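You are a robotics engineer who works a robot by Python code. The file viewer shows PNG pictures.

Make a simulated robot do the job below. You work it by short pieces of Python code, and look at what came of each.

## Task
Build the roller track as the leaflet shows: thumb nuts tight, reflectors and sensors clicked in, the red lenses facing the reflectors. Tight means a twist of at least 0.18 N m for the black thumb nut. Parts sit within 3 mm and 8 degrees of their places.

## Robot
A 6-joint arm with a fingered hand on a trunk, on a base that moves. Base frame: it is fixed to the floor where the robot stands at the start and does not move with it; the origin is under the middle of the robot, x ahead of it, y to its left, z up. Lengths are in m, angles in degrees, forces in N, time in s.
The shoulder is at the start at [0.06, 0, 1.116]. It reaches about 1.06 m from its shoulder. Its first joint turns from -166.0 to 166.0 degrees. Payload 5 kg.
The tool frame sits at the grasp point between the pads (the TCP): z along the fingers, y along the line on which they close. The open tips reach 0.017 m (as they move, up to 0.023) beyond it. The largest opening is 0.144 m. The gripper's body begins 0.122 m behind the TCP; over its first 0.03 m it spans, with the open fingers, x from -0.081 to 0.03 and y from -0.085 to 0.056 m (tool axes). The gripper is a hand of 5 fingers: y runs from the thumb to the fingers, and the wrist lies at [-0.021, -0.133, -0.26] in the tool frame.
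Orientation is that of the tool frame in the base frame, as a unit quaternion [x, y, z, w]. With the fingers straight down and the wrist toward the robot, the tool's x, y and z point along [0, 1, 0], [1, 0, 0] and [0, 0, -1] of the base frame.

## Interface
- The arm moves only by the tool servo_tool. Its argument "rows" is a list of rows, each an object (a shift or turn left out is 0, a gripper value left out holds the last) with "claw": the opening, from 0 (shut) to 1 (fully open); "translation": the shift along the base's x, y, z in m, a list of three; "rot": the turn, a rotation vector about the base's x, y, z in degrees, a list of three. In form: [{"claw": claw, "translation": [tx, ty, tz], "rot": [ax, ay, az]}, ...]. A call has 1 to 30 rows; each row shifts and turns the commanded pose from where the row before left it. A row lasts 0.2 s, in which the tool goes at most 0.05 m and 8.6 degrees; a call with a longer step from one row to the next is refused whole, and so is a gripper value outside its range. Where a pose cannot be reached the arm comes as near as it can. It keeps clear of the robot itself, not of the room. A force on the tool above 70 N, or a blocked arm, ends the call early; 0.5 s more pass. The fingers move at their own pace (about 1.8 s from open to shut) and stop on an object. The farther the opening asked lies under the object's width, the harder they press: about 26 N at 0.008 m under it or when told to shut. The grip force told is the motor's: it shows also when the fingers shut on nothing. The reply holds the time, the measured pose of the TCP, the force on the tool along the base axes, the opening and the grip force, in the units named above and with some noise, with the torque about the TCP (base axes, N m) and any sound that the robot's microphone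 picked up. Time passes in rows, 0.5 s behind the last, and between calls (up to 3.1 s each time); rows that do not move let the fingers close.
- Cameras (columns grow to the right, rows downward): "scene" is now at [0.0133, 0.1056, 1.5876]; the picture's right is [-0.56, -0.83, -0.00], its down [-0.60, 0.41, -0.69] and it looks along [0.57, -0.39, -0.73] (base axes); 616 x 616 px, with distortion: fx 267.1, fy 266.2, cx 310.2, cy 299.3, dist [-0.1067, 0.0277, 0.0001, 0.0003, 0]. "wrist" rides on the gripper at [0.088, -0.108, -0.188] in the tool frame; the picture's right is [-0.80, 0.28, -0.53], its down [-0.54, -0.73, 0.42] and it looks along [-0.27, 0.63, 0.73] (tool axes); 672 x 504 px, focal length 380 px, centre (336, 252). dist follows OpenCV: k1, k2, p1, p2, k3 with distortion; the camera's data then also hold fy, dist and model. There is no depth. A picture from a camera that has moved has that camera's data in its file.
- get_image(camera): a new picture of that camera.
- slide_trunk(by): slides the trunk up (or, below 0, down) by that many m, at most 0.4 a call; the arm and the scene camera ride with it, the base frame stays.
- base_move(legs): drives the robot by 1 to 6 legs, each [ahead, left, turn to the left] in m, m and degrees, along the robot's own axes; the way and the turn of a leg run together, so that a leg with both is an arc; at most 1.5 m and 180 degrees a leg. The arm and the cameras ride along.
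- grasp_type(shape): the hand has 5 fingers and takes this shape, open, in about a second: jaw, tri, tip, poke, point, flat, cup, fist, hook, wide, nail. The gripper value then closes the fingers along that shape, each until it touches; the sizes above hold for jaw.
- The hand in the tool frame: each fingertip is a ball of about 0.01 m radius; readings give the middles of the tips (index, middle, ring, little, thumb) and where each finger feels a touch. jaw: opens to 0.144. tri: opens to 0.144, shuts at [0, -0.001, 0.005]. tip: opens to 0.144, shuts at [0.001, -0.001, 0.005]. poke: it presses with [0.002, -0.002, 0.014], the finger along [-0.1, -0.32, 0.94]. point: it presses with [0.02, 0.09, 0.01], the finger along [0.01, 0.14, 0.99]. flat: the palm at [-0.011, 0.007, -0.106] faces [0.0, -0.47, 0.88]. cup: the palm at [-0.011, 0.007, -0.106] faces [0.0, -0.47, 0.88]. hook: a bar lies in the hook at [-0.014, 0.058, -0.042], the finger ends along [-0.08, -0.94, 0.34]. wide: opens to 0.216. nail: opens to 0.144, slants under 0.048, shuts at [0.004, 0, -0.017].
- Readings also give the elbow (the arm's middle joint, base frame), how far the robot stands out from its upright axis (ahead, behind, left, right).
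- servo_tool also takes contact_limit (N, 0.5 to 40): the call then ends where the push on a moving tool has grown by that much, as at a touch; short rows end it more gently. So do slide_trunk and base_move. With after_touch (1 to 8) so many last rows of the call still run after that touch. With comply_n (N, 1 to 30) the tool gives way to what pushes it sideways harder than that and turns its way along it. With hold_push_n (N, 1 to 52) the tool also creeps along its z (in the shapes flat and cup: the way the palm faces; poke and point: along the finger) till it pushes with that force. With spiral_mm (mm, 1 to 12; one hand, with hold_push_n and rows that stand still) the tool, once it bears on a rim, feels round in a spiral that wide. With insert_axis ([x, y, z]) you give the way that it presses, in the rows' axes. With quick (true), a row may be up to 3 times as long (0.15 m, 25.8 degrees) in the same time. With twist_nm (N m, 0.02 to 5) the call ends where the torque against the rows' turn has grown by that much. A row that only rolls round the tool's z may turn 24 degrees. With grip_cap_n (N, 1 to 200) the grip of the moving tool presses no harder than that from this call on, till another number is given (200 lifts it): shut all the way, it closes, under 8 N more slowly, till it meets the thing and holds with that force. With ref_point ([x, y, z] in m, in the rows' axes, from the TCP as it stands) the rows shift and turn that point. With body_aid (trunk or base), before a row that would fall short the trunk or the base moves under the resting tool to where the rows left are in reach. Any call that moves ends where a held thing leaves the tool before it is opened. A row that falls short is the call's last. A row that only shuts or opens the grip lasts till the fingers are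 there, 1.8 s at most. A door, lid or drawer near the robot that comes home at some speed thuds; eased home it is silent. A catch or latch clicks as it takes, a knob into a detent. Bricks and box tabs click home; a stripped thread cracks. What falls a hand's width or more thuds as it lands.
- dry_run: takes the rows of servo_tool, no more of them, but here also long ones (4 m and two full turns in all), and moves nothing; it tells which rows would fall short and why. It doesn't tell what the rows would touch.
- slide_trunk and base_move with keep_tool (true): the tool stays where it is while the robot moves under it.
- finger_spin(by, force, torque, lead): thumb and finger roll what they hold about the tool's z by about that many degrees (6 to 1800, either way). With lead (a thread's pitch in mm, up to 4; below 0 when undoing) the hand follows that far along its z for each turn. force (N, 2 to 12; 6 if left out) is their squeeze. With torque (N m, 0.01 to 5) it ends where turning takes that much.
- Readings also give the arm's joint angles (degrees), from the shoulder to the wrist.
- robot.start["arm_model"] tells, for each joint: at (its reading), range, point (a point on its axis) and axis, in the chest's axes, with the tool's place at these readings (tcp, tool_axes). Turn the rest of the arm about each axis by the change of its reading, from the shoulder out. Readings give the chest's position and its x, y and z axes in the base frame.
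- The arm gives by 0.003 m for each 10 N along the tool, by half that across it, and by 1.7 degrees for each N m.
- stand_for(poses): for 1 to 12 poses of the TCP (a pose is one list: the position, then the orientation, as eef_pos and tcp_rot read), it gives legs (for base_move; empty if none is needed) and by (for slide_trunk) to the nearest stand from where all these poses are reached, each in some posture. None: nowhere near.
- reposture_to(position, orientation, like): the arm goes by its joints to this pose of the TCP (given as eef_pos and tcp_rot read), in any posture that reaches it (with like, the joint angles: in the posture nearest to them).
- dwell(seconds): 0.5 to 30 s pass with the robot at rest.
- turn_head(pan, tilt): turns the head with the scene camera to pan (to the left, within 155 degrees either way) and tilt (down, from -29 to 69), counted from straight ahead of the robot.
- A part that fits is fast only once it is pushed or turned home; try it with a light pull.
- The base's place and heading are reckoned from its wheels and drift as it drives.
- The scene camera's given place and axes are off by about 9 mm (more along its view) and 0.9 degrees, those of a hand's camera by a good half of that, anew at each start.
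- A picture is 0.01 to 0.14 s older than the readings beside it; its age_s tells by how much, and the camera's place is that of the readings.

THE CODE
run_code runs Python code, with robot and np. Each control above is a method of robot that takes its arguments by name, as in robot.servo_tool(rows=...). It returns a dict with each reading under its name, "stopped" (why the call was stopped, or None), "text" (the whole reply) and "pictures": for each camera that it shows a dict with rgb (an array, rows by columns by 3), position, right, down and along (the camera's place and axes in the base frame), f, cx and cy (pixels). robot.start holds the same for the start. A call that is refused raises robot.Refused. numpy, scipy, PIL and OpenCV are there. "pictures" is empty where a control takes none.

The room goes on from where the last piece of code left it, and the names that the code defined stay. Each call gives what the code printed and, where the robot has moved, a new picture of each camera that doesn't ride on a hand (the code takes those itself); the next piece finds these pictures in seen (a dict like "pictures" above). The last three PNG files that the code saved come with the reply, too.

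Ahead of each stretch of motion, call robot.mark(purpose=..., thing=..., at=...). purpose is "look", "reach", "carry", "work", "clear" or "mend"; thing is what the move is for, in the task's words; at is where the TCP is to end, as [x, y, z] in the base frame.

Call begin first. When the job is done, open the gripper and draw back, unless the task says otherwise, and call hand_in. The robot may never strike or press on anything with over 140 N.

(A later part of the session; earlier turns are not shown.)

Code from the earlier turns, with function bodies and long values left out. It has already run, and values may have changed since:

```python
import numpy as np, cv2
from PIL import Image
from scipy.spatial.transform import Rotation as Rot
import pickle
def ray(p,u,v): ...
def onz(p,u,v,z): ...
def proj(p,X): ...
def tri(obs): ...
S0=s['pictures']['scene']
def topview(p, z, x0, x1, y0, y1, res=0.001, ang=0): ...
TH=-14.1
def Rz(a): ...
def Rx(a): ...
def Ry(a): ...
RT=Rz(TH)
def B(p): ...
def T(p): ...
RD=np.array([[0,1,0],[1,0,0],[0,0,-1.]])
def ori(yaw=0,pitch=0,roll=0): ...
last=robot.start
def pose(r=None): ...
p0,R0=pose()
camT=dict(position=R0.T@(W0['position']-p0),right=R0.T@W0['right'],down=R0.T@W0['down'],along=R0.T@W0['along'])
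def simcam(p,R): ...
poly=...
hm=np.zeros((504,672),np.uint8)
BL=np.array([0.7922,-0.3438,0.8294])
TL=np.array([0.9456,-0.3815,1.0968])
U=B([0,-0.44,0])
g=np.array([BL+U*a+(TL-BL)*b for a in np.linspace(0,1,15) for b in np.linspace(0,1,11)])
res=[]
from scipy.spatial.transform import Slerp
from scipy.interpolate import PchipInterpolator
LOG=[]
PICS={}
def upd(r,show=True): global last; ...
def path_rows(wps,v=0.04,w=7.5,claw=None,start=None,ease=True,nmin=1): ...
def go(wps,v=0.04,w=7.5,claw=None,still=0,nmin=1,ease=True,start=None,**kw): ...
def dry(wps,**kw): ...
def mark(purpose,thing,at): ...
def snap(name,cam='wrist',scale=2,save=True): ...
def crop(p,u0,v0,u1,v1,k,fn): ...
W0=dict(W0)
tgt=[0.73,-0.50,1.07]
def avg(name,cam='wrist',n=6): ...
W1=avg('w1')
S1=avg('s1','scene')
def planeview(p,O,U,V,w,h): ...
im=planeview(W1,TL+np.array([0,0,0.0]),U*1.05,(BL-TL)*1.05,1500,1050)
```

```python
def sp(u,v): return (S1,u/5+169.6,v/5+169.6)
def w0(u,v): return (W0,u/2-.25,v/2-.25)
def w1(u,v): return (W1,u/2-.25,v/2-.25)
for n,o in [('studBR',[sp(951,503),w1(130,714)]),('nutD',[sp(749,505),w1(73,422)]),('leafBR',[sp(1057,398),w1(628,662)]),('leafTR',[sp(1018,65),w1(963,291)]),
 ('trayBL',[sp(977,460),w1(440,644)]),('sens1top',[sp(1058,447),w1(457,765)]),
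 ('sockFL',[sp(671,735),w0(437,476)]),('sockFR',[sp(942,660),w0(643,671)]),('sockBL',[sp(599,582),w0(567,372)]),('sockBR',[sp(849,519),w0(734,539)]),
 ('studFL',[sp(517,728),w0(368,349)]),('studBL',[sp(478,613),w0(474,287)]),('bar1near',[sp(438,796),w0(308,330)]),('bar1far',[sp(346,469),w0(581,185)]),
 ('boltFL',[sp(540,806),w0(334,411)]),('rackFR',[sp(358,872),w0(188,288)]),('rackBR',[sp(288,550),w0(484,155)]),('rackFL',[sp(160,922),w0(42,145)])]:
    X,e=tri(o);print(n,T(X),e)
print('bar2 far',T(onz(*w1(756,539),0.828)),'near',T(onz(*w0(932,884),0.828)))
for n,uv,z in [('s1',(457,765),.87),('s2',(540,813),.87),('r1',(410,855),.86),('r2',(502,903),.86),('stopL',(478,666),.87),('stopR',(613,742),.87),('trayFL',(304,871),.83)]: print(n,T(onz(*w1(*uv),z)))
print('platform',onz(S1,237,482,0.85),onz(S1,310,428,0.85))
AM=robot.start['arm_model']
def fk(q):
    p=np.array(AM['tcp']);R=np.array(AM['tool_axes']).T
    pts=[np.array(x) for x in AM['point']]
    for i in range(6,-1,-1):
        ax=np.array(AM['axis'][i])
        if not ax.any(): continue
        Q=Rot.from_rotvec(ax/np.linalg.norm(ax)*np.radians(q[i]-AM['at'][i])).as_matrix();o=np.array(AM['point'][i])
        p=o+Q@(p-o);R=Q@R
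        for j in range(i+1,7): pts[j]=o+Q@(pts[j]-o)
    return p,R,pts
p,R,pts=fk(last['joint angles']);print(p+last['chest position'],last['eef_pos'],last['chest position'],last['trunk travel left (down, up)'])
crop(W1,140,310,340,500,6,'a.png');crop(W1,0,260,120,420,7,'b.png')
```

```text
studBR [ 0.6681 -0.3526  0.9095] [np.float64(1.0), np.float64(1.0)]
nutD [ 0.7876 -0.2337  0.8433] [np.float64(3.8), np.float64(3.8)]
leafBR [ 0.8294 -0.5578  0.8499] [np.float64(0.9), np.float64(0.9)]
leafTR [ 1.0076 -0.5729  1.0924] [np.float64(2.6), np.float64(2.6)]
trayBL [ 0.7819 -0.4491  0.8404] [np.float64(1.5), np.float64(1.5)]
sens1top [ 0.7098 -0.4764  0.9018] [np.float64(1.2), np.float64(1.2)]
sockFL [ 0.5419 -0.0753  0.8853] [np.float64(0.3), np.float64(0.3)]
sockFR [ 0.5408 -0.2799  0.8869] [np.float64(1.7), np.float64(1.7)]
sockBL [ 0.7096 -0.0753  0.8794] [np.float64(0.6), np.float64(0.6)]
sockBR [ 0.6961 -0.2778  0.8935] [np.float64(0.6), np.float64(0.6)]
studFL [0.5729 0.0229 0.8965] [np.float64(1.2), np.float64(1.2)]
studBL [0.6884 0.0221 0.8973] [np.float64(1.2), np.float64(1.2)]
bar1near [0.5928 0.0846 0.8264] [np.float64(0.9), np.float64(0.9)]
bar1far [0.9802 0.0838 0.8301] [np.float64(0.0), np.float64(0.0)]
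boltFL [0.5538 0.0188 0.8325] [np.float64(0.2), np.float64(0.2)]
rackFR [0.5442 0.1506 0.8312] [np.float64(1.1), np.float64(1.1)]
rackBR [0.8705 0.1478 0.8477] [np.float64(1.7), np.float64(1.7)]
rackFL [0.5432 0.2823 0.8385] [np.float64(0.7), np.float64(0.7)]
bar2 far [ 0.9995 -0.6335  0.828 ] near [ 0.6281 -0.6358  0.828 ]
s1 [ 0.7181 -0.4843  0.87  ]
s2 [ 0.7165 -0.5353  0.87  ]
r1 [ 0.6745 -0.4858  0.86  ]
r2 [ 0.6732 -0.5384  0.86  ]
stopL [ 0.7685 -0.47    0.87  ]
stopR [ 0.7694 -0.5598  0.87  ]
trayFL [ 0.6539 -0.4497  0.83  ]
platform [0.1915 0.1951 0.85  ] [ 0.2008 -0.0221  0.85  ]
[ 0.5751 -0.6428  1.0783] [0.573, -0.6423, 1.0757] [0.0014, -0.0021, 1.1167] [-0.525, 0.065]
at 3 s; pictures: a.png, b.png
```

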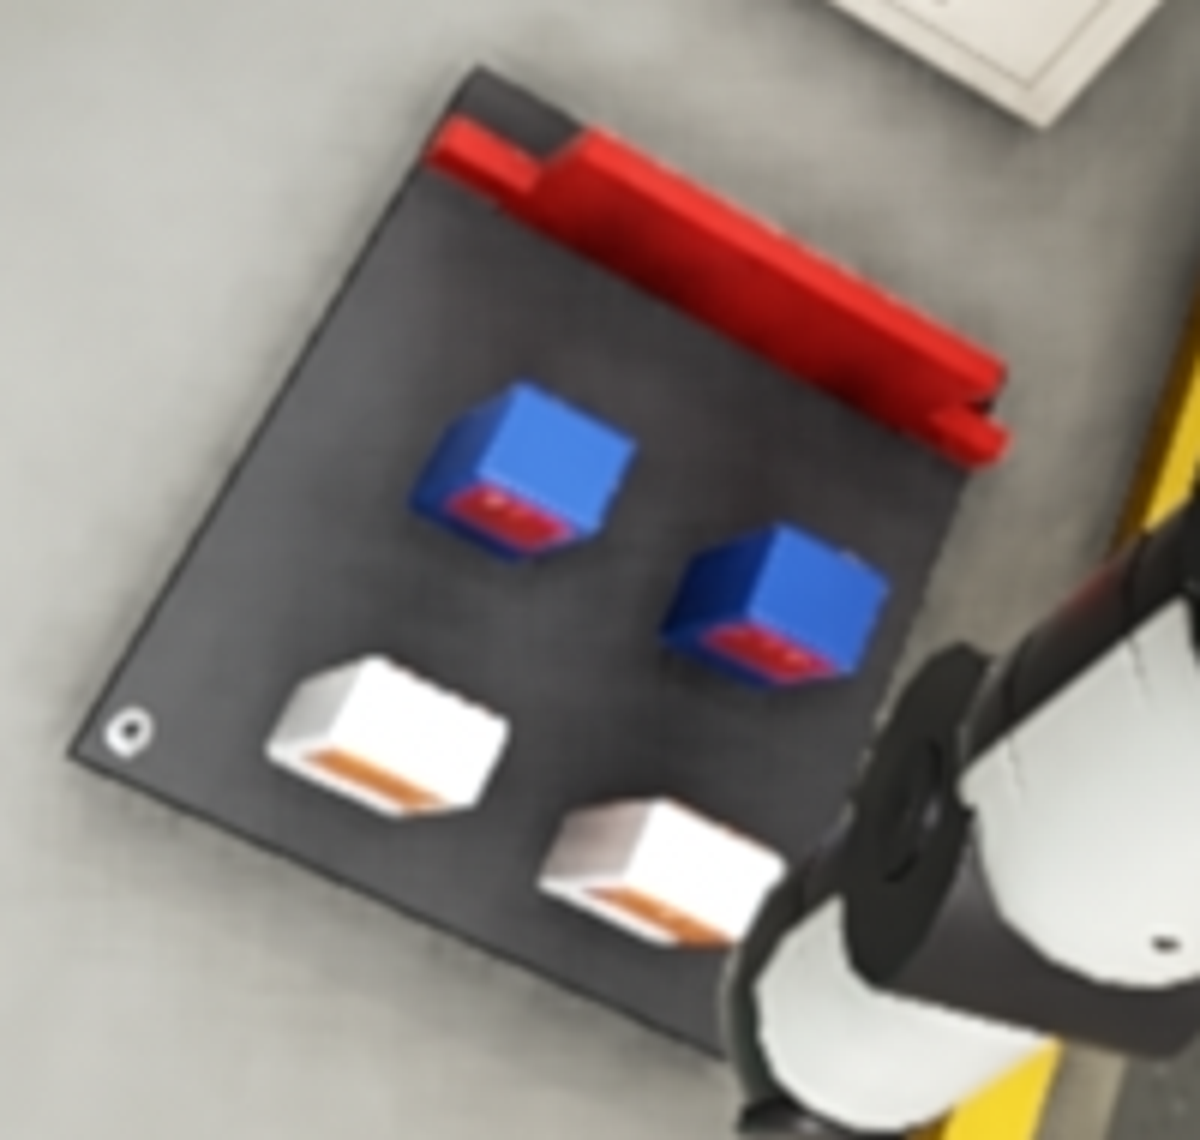

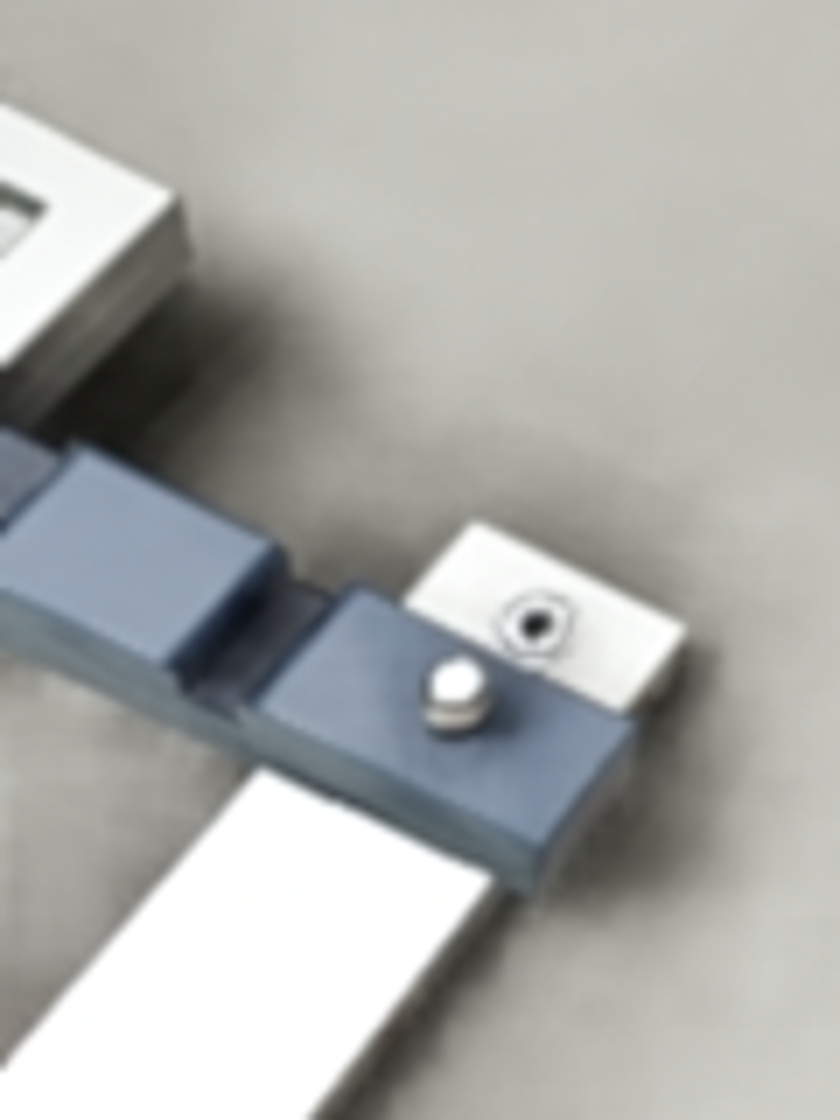

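```python
from scipy.optimize import least_squares
IDX=[0,1,3,4,5,6];RNG=np.array(AM['range'])
def ik(pb,Rb,q0,chest=None,Rc=None):
    chest=np.array(last['chest position']) if chest is None else chest
    Rc=np.array(last['chest axes']).T if Rc is None else Rc
    pc=Rc.T@(pb-chest);Rr=Rc.T@Rb
    def f(x):
        q=np.zeros(7);q[IDX]=x;p,R,_=fk(q)
        return np.r_[(p-pc)*1000,Rot.from_matrix(R@Rr.T).as_rotvec()*300]
    x0=np.clip(np.array(q0,float)[IDX],RNG[IDX,0]+.1,RNG[IDX,1]-.1)
    r=least_squares(f,x0,bounds=(RNG[IDX,0],RNG[IDX,1]),max_nfev=40)
    q=np.zeros(7);q[IDX]=r.x;return q,np.linalg.norm(r.fun)
PO={'rackN':([0.565,0.215,0.85],0),'rackF':([0.86,0.215,0.85],0),'slot1':([0.62,-0.01,0.88],-90),'slot9':([0.62,-0.33,0.88],-90),'slot1+':([0.62,-0.01,0.88],90),'slot9+':([0.62,-0.33,0.88],90),
'stop':([0.77,-0.515,0.87],0),'bar1':([0.78,0.085,0.83],-90),'bar1+':([0.78,0.085,0.83],90),'bar2':([0.81,-0.635,0.83],-90),'bar2up':([0.81,-0.635,0.95],-90),'barF':([0.565,-0.165,0.89],0),'nutA':([0.945,-0.085,0.83],0),'studFL':([0.565,0.02,0.9],0),'studFR':([0.565,-0.36,0.9],0),'refl':([0.54,-0.077,0.91],0),'refl2':([0.54,-0.28,0.91],0),'sens':([0.715,-0.535,0.87],0)}
q0=[20,10,0,90,0,80,-90]
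for bx,by,dz in [(0.07,-0.18,0),(0.10,-0.18,0.0)]:
    print('base',bx,by,dz)
    for n,(p_,y) in PO.items():
        q,e=ik(B(p_),ori(y),q0,B([bx,by,1.116+dz]),RT);print(' ',n,q[IDX].round(0),round(e,1))
```

```text
base 0.07 -0.18 0
  rackN [-51.  28. 115. 121. -35. -61.] 0.0
  rackF [-32.  59.  59. -45.  40.  45.] 0.0
  slot1 [-33.  34.  99. -57.  86. 114.] 0.0
  slot9 [  2.  23. 117. -66.  60. 108.] 0.0
  slot1+ [  -4.   28.  108.   32.   62. -136.] 0.0
  slot9+ [  29.   37.   93.    8.   87. -161.] 0.0
  stop [ 35.  43.  84.  37.  33. -80.] 0.0
  bar1 [-32.  70.  40. -67. 111.  92.] 0.0
  bar1+ [ -11.   57.   66.   25.   68. -122.] 0.0
  bar2 [ 26.  67.  46. 157. -66. -78.] 0.0
  bar2up [ 26.  59.  43. -58.  76.  55.] 0.0
  barF [  1.   0. 146. -12.  -4.  13.] 0.0
  nutA [ -6.  57.  65. -16.  25.   8.] 0.0
  studFL [-31.   5. 138. -83.  21.  97.] 0.0
  studFR [  34.    7.  136.   69.   23. -108.] 0.0
  refl [-16.  -5. 147. -80.  12.  88.] 2.6
  refl2 [  24.   -3.  145.   74.   17. -101.] 0.0
  sens [ 40.  39.  92.  43.  34. -90.] 0.0
base 0.1 -0.18 0.0
  rackN [-54.  26. 118. 120. -36. -57.] 0.0
  rackF [-33.  54.  68. -48.  37.  52.] 0.0
  slot1 [-35.  31. 104. -56.  85. 117.] 0.0
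  slot9 [  2.  19. 122. -67.  59. 110.] 0.0
  slot1+ [  -4.   24.  114.   35.   60. -138.] 0.0
  slot9+ [  31.   34.   99.    8.   85. -163.] 0.0
  stop [ 37.  40.  90.  42.  33. -86.] 0.0
  bar1 [-34.  64.  53. -63. 105.  99.] 0.0
  bar1+ [ -12.   52.   75.   29.   64. -124.] 0.0
  bar2 [ 27.  61.  58. 153. -60. -76.] 0.0
  bar2up [ 27.  52.  56. -58.  70.  60.] 0.0
  barF [  1.  -2. 147.  89.   1. -91.] 16.9
  nutA [ -6.  52.  75. -18.  20.  13.] 0.0
  studFL [-33.   2. 142. -85.  23. 100.] 0.0
  studFR [  37.    4.  140.   70.   25. -112.] 0.0
  refl [-18.  -6. 147. -62.  15.  69.] 23.0
  refl2 [ 26.  -5. 147.  65.  19. -96.] 12.1
  sens [ 42.  36.  97.  46.  34. -96.] 0.0
at 3 s; pictures: none, as the robot has not moved
```

```python
_,_,pts=fk(AM['at']);
# wrist centre in tool frame
p_,R_,pts=fk(AM['at'])
A=np.zeros((3,3));b=np.zeros(3)
for i in (4,5,6):
    d=np.array(AM['axis'][i]);M=np.eye(3)-np.outer(d,d);A+=M;b+=M@np.array(AM['point'][i])
wc=np.linalg.solve(A,b);WC=R_.T@(wc-p_);print('wrist in tool',WC,'axis7 in tool',R_.T@np.array(AM['axis'][6]))
def ikp(p_,R,ch):
    best=None
    w=p_+R@WC-ch;az=-np.degrees(np.arctan2(*(T(w)-[0.06,0,0])[[1,0]]))
    for q5,q7 in ((0,-90),(-60,60),(50,-90),(0,0)):
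        q,e=ik(p_,R,[az,30,0,90,q5,60,q7],ch,RT)
        if e<0.5 and q[5]>0: return q,e
        if best is None or e<best[1]: best=(q,e)
    return best
for bx,by,dz in [(0.07,-0.17,-0.12),(0.08,-0.18,-0.18)]:
    print('base',bx,by,dz)
    for n,(p_,y) in PO.items():
        q,e=ikp(B(p_),ori(y),B([bx,by,1.116+dz]));print(' ',n,q[IDX].round(0),round(e,1))
```

```text
wrist in tool [-0.0213 -0.1333 -0.2602] axis7 in tool [0.     0.6019 0.7986]
base 0.07 -0.17 -0.12
  rackN [-50.  14. 114. -61.  44.  75.] 0.0
  rackF [-31.  50.  58. -40.  50.  33.] 0.0
  slot1 [-32.  23.  96. -62. 101. 101.] 0.0
  slot9 [  3.  11. 113. -63.  73.  89.] 0.0
  slot1+ [  -3.   17.  104.   21.   75. -129.] 0.0
  slot9+ [  30.   29.   88.   -0.  103. -161.] 0.0
  stop [ 36.  35.  79.  22.  46. -69.] 0.0
  bar1 [-32.  61.  40. -74. 123.  80.] 0.0
  bar1+ [ -10.   47.   64.   18.   79. -118.] 0.0
  bar2 [ 27.  61.  41. -58.  76.  54.] 0.0
  bar2up [ 27.  67.  13. -63.  99.  32.] 0.0
  barF [  3. -16. 140.   0.  22. -14.] 0.0
  nutA [ -5.  48.  64. -16.  37.  -0.] 0.0
  studFL [-29.  -9. 133. -46.  33.  49.] 0.0
  studFR [ 35.  -6. 129.  31.  37. -75.] 0.0
  refl [-14. -21. 141. -28.  29.  23.] 0.0
  refl2 [ 25. -17. 138.  24.  34. -58.] 0.0
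  sens [ 41.  30.  87.  26.  46. -77.] 0.0
base 0.08 -0.18 -0.18
  rackN [-52.  10. 110. -56.  52.  66.] 0.0
  rackF [-32.  47.  54. -41.  58.  28.] 0.0
  slot1 [-33.  19.  92. -66. 110.  94.] 0.0
  slot9 [  2.   6. 110. -63.  81.  82.] 0.0
  slot1+ [  -4.   12.  102.   17.   81. -125.] 0.0
  slot9+ [  29.   24.   87.   -4.  110. -161.] 0.0
  stop [ 36.  30.  79.  17.  51. -66.] 0.0
  bar1 [-33.  59.  35. -81. 133.  71.] 0.0
  bar1+ [ -11.   43.   63.   15.   83. -115.] 0.0
  bar2 [ 26.  55.  43. -58.  81.  50.] 0.0
  bar2up [ 26.  63.  12. -66. 105.  27.] 4.4
  barF [  1. -23. 136.  -7.  34. -11.] 0.0
  nutA [ -6.  43.  63. -17.  43.  -1.] 0.0
  studFL [-31. -14. 128. -42.  44.  40.] 0.0
  studFR [ 35. -12. 126.  21.  45. -67.] 0.0
  refl [-17. -26. 136. -28.  42.  17.] 0.0
  refl2 [ 24. -24. 134.  13.  44. -51.] 0.0
  sens [ 40.  25.  86.  20.  52. -74.] 0.0
at 3 s; pictures: none, as the robot has not moved
```

```python
d=B([0.09,-0.205,0])
mark('reach','green roller',T(last['eef_pos']))
upd(robot.base_move(legs=[[float(d[0]),float(d[1]),0]],keep_tool=True))
print(last['robot x, y, heading'],last['joint angles'])
if not last['stopped']:
    upd(robot.slide_trunk(by=-0.14,keep_tool=True))
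    upd(robot.grasp_type(shape='tri'))
print(last['text'])
W2=avg('w2');Image.fromarray(W2['rgb']).resize((1344,1008),Image.LANCZOS).save('w.png')
```

```text
t=8.3 T=[ 0.7124 -0.4829  1.0761] ypr=[ 0.5  0.1 -0.2] F=[-0.8 -0.1  0.1] tq=[0.   0.03 0.  ] w=0.1435 gf=0.1 stop=None
[0.0412, -0.2175, -0.1] [50.1, 16.0, 0.0, 94.5, 18.4, 49.9, -68.1]
t=11.0 T=[ 0.7128 -0.4844  1.0775] ypr=[ 0.5  0.2 -0.3] F=[0.2 0.1 0.2] tq=[ 0.01 -0.02 -0.02] w=0.1435 gf=0.1 stop=None
t=11.9 T=[ 0.7126 -0.4844  1.0773] ypr=[ 0.3  0.2 -0.1] F=[ 0.   0.  -0.7] tq=[-0.    0.02 -0.01] w=0.1423 gf=0.2 stop=None
t: 11.9
eef_pos: [0.5731, -0.6434, 1.0773]
tcp_rot: [0.787, 0.617, -0.002, -0.001]
contact_force: [0.0, 0.0, -0.7]
torque: [0.0, 0.02, -0.01]
grip_width: 0.1423
grasp_force: 0.2
shape: tri
fingertips: [[0.0124, 0.0809, 0.0052], [-0.0119, 0.0818, 0.0059], [-0.0357, -0.0099, -0.0763], [-0.0521, -0.0129, -0.0799], [-0.0002, -0.0835, 0.004]]
joint angles: [50.1, 13.7, 0.0, 78.0, 5.0, 70.0, -62.9]
elbow: [0.1764, -0.3139, 1.3113]
trunk travel left (down, up): [-0.384, 0.206]
robot x, y, heading: [0.0412, -0.2174, -0.1]
stands out: [0.641, 0.319, 0.319, 0.515]
chest position: [0.0385, -0.2197, 0.9763]
chest axes: [[1.0, -0.0021, -0.0006], [0.0021, 1.0, 0.0007], [0.0006, -0.0007, 1.0]]
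head pan, tilt: [-34.3, 46.6]
at 12 s; pictures: scene, w.png
```

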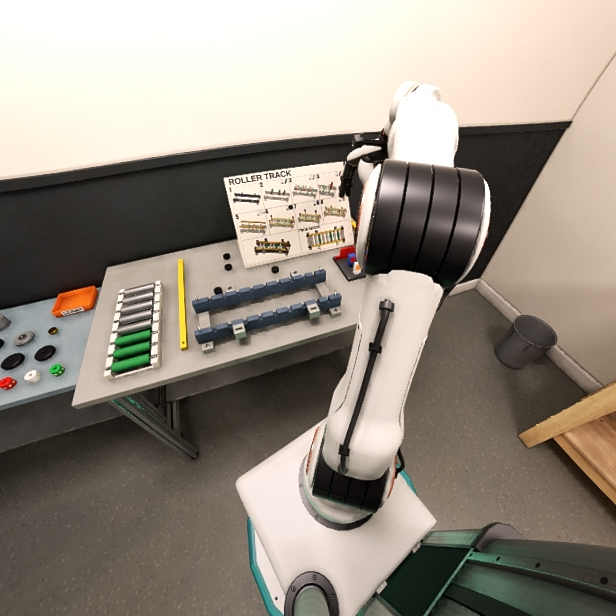

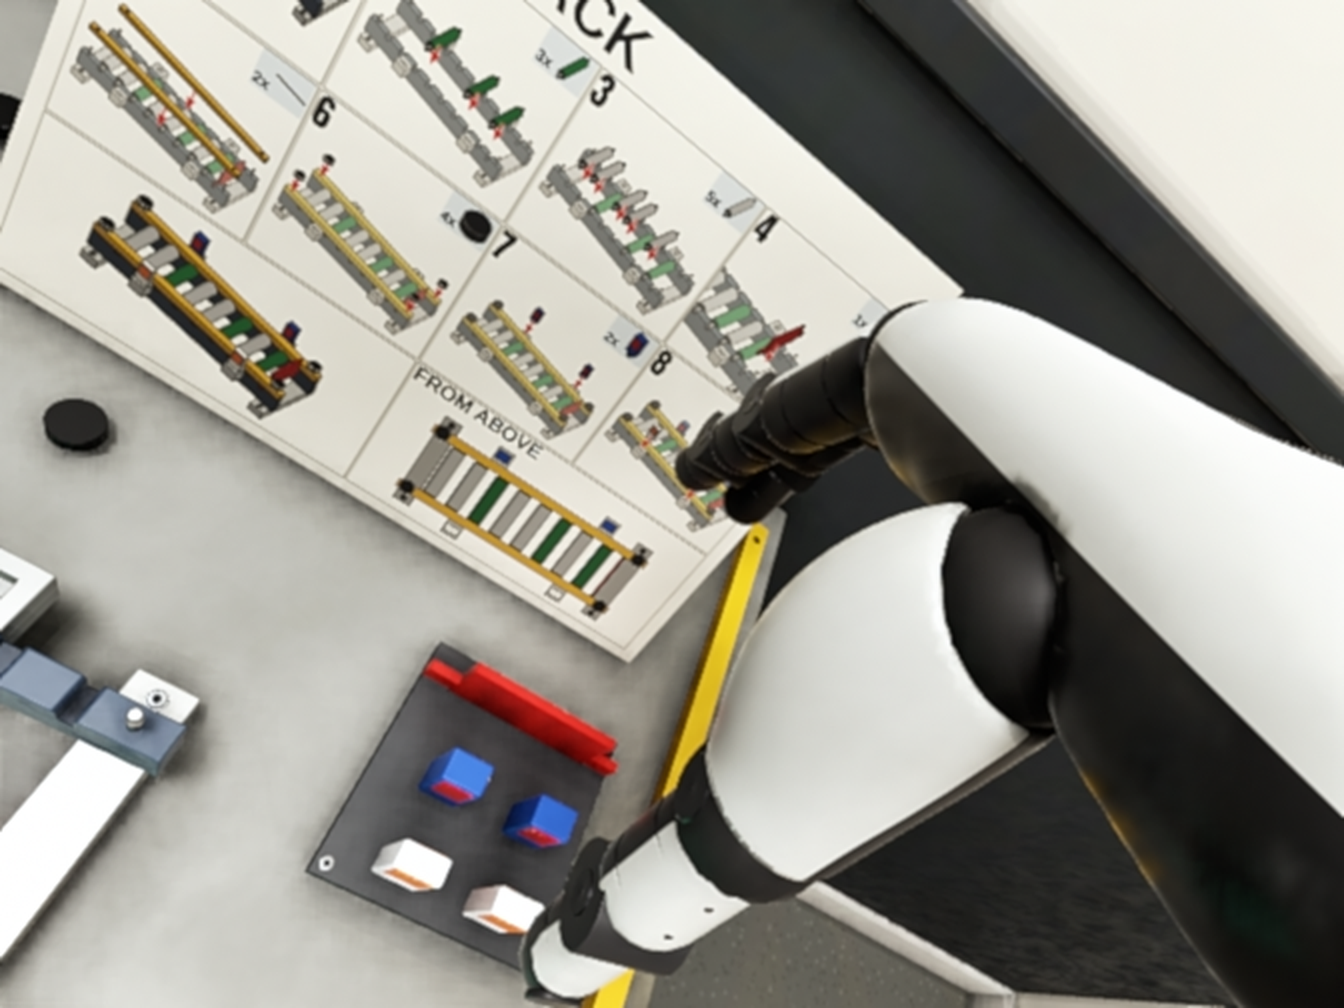

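```python
S2=avg('s2','scene')
def simview(p_,yaw):
    c=simcam(B(p_),ori(yaw));im=np.full((504,672,3),200,np.uint8)
    def poly_(P,col):
        P=np.array([B(x) for x in P])
        Q=np.vstack([np.linspace(P[i],P[(i+1)%len(P)],20) for i in range(len(P))])
        Q=Q[(Q-c['position'])@c['along']>0.03]
        if len(Q)>2: cv2.fillPoly(im,[proj(c,Q).astype(np.int32)],col)
    def rect(x0,x1,y0,y1,z,col): poly_([(x0,y0,z),(x1,y0,z),(x1,y1,z),(x0,y1,z)],col)
    rect(.56,.578,-.375,.04,.875,(60,80,140));rect(.675,.693,-.375,.04,.875,(60,80,140));rect(.545,.87,.15,.28,.84,(0,140,0));rect(.575,.99,.076,.093,.83,(240,200,0))
    im[hm>0]=(im[hm>0]*0.4).astype(np.uint8);cv2.putText(im,str(p_),(10,30),0,0.8,(255,0,0),2);return im
Image.fromarray(np.vstack([np.hstack([simview(p_,0) for p_ in row]) for row in ([[0.57,-0.33,1.02],[0.54,-0.22,1.02]],[[0.53,-0.08,1.0],[0.55,0.12,0.97]])])).save('t.png')
```

```text
at 12 s; pictures: t.png
```

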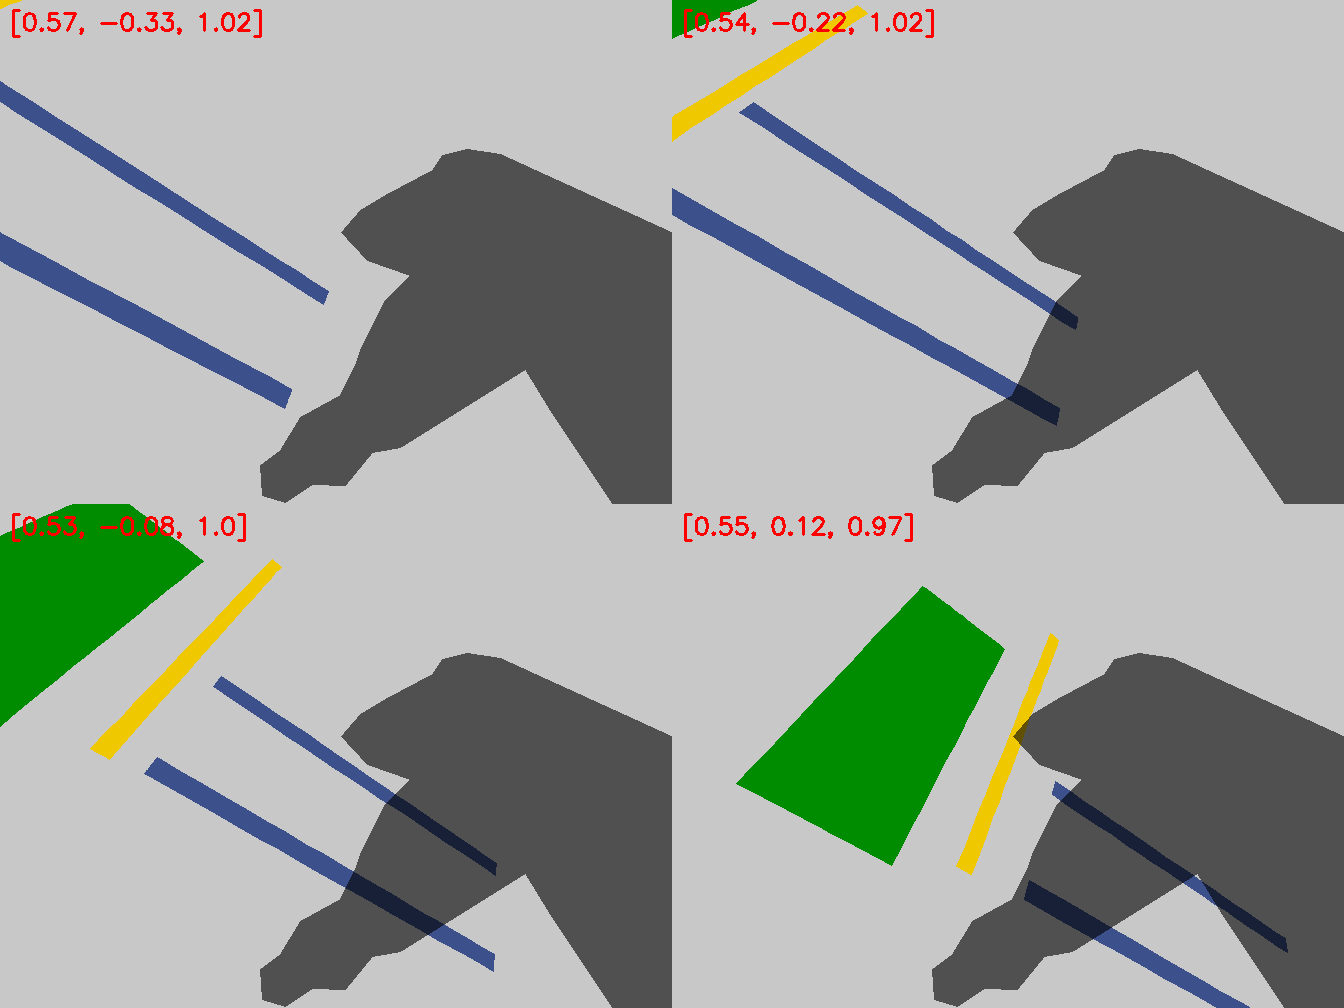

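```python
def show(p,fn,k=2): Image.fromarray(p['rgb']).resize((p['rgb'].shape[1]*k,p['rgb'].shape[0]*k),Image.LANCZOS).save(fn)
mark('reach','green roller',[0.56,0.13,0.96])
go([([0.59,-0.32,1.02],ori(0))]);W3=avg('w3');show(W3,'a.png')
go([([0.56,-0.10,0.99],ori(0))]);W4=avg('w4');show(W4,'b.png')
go([([0.56,0.13,0.95],ori(0))],claw=0.2);W5=avg('w5');show(W5,'c.png')
print(last['fingertips'],last['joint angles'])
```

```text
t=13.7 T=[ 0.5884 -0.3179  1.0192] ypr=[ 0.1 -0.3 -0.2] F=[-0.4  0.3 -1.1] tq=[-0.   -0.03 -0.02] w=0.1423 gf=0.0 stop=None
    joints allow a turn about the tool's z of: [170.0, -90.0]
t=15.6 T=[ 0.5616 -0.1009  0.9895] ypr=[-0.1  0.1 -0.2] F=[ 0.1  0.8 -0.7] tq=[0.01 0.01 0.01] w=0.1423 gf=0.0 stop=None
    joints allow a turn about the tool's z of: [210.0, -120.0]
t=17.8 T=[0.5589 0.133  0.9495] ypr=[-0.1  0.2 -0.1] F=[-0.1  0.3  0.6] tq=[ 0.01 -0.03 -0.01] w=0.0269 gf=0.0 stop=None
    joints allow a turn about the tool's z of: [190.0, -30.0]
[[0.012, 0.0204, 0.0048], [-0.013, 0.0211, 0.0047], [-0.0346, -0.0099, -0.0799], [-0.0515, -0.0112, -0.089], [0.0015, -0.0202, 0.0038]] [-33.2, -4.0, 0.0, 116.6, -51.5, 54.8, 53.6]
at 18 s; pictures: scene, a.png, b.png, c.png
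```

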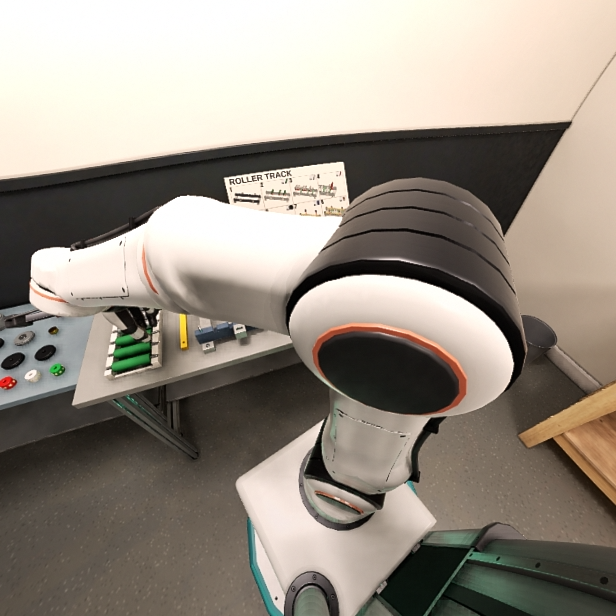

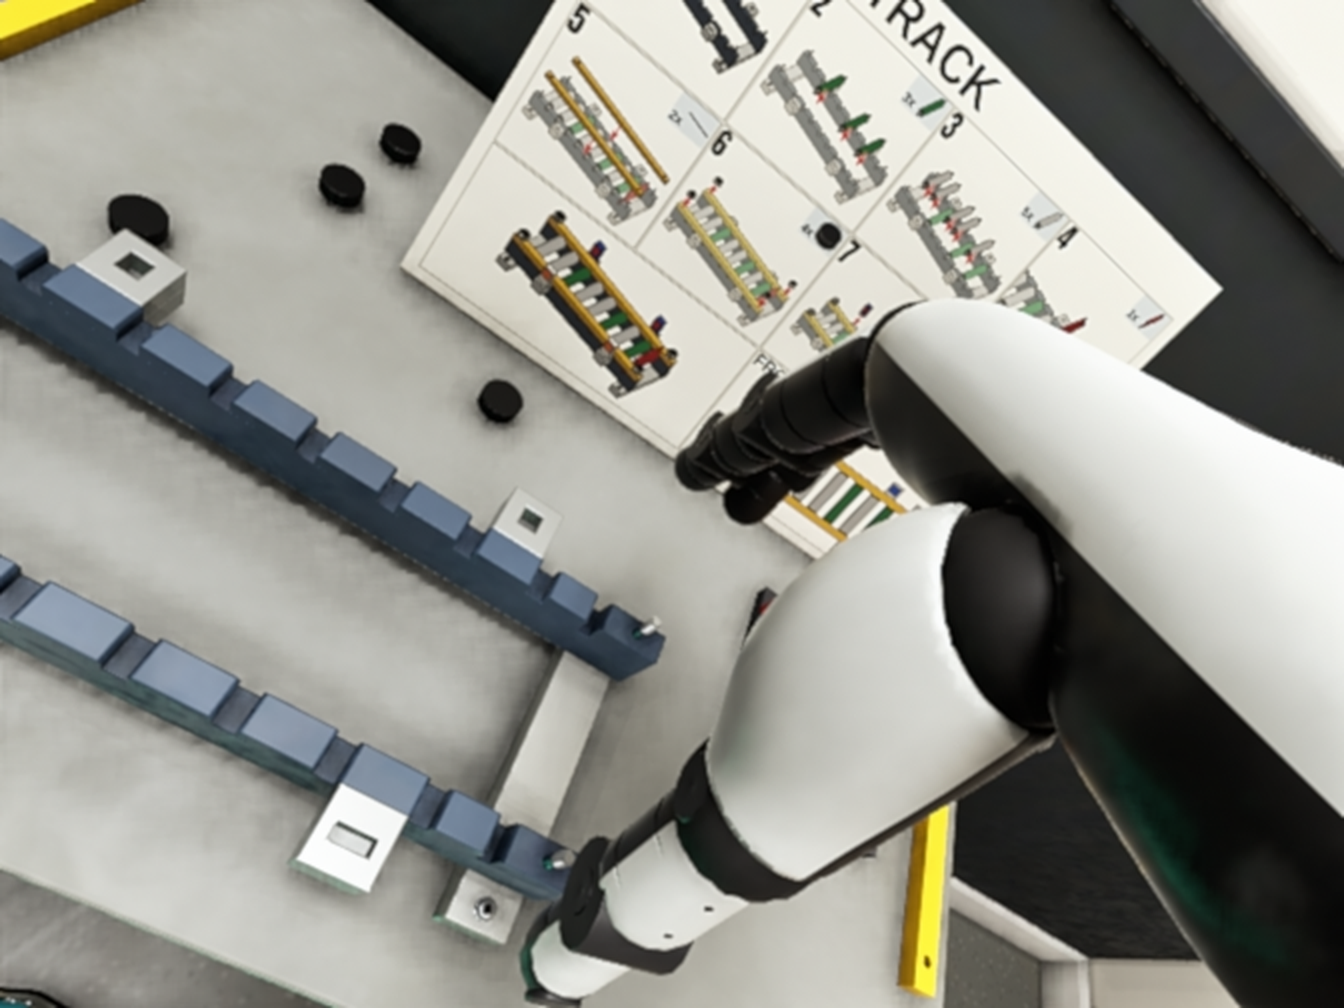

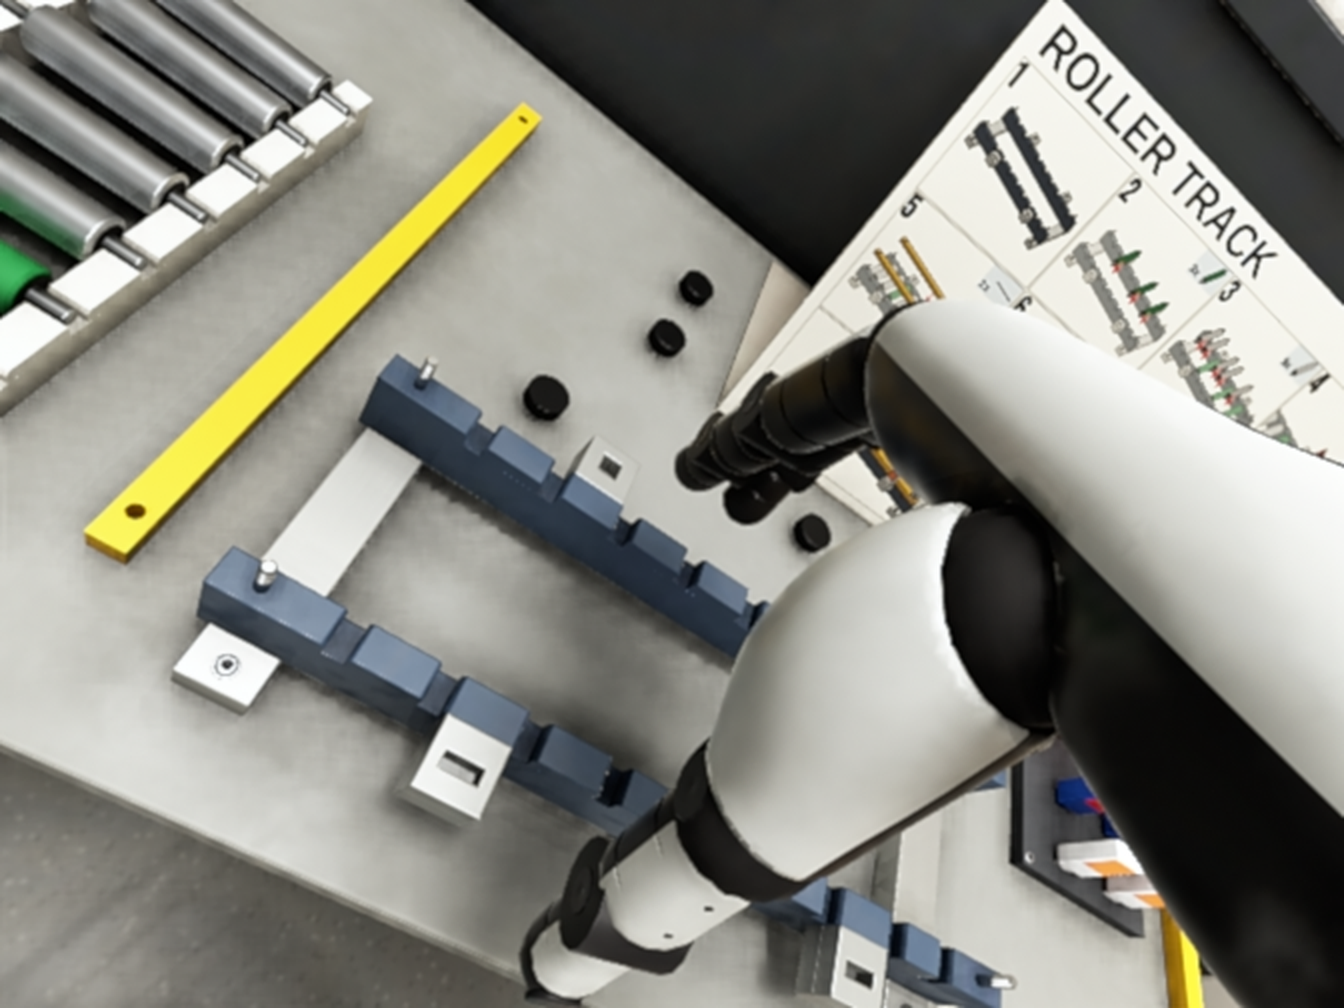

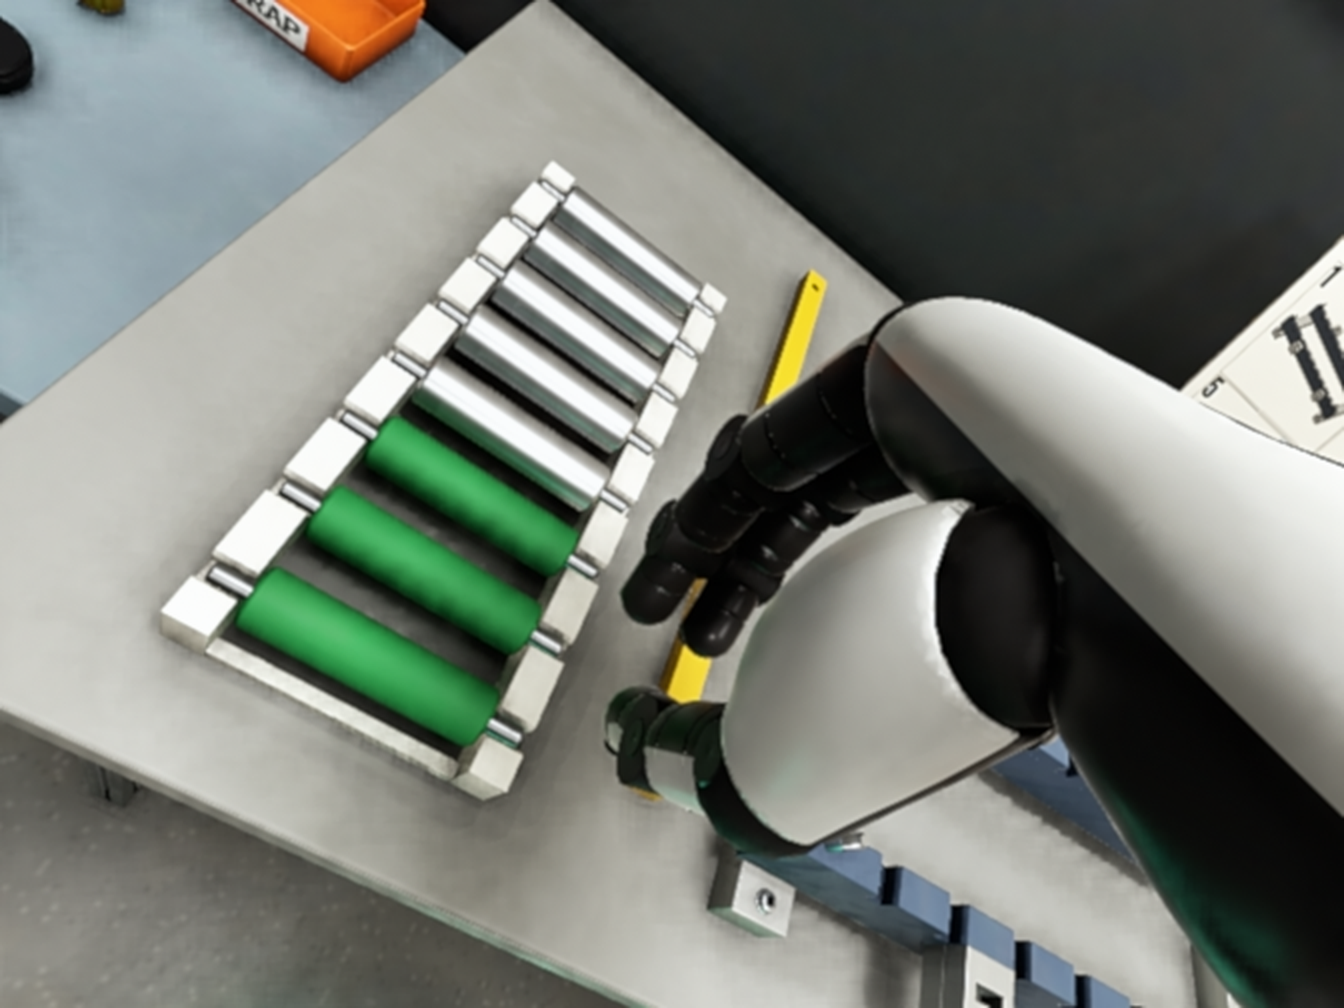

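```python
def tcp_of(p):
    Rc=np.array([p['right'],p['down'],p['along']]).T;Rt=np.array([camT['right'],camT['down'],camT['along']]).T
    R=Rot.from_matrix(Rc@Rt.T).as_matrix();return p['position']-R@camT['position'],R
W5b=avg('w5b')
for n in ('w1','w2','w3','w4','w5','w5b'): print(n,T(tcp_of(PICS[n])[0]),T(PICS[n]['tcp'][0]),PICS[n]['age_s'])
print([robot.get_image(camera='wrist')['pictures']['wrist']['position'] for _ in range(3)])
def q(p,u,v): return (p,u/2-.25,v/2-.25)
for n,o in [('sockBL',[q(W3,135,266),q(W4,609,466)]),('nutC',[q(W3,138,215),q(W4,546,393)]),('nutB',[q(W3,342,181),q(W4,667,335)]),('nutA',[q(W3,401,140),q(W4,696,284)]),('nutD',[q(W3,500,397),q(W4,813,530),q(W2,76,422)]),
 ('studBR',[q(W3,657,623),q(W2,135,715)]),('sockFR',[q(W3,353,839),q(W4,859,971)]),('studFR',[q(W3,567,857),q(W4,1010,982)]),('boltFL',[q(W4,227,664),q(W5,767,901)]),('barfar',[q(W4,523,119),q(W5,815,288)]),('rackBR',[q(W4,373,100),q(W5,727,299)]),
 ('railBR_in',[q(W3,657,662),q(W2,158,762)]),('boltFR',[q(W3,485,908),q(W0,683,744)]),('leafTR',[q(W3,1223,290),q(W2,963,291)]),('leafBL',[q(W3,401,267),q(W0,668,380)])]:
    X,e=tri(o);print(n,T(X),e)
crop(W4,80,260,340,420,5,'a.png');crop(W3,130,230,340,480,5,'b.png');crop(W5b,70,200,310,410,5,'c.png')
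```

```text
w1 [ 0.7139 -0.4829  1.0749] [ 0.7122 -0.4834  1.0757] 0.079
w2 [ 0.7132 -0.4826  1.0757] [ 0.7126 -0.4844  1.0773] 0.088
w3 [ 0.59   -0.3163  1.0189] [ 0.5884 -0.3179  1.0192] 0.088
w4 [ 0.5611 -0.0996  0.9886] [ 0.5616 -0.1009  0.9895] 0.081
w5 [0.5593 0.1321 0.9474] [0.5589 0.133  0.9495] 0.064
w5b [0.5593 0.1321 0.9474] [0.5589 0.133  0.9495] 0.064
[array([0.4905, 0.1026, 1.1381]), array([0.4905, 0.1026, 1.1381]), array([0.4905, 0.1026, 1.1381])]
sockBL [ 0.6925 -0.079   0.8937] [np.float64(0.5), np.float64(0.5)]
nutC [ 0.7513 -0.038   0.8464] [np.float64(0.5), np.float64(0.5)]
nutB [ 0.8563 -0.0864  0.8481] [np.float64(0.3), np.float64(0.3)]
nutA [ 0.9225 -0.0892  0.8475] [np.float64(0.8), np.float64(0.8)]
nutD [ 0.7868 -0.2361  0.8456] [np.float64(1.8), np.float64(1.3), np.float64(2.2)]
studBR [ 0.6684 -0.3542  0.9111] [np.float64(0.6), np.float64(0.6)]
sockFR [ 0.5337 -0.2773  0.8944] [np.float64(0.7), np.float64(0.7)]
studFR [ 0.5553 -0.3508  0.9131] [np.float64(0.0), np.float64(0.0)]
boltFL [0.5399 0.0111 0.8551] [np.float64(0.3), np.float64(0.3)]
barfar [0.944  0.0722 0.8518] [np.float64(0.2), np.float64(0.2)]
rackBR [0.8495 0.1341 0.862 ] [np.float64(0.5), np.float64(0.5)]
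railBR_in [ 0.6607 -0.3696  0.8921] [np.float64(1.0), np.float64(1.0)]
boltFR [ 0.5363 -0.345   0.8613] [np.float64(0.1), np.float64(0.1)]
leafTR [ 0.979  -0.5612  1.1034] [np.float64(0.7), np.float64(0.7)]
leafBL [ 0.8315 -0.1416  0.8458] [np.float64(3.1), np.float64(3.1)]
at 18 s; pictures: a.png, b.png, c.png
```

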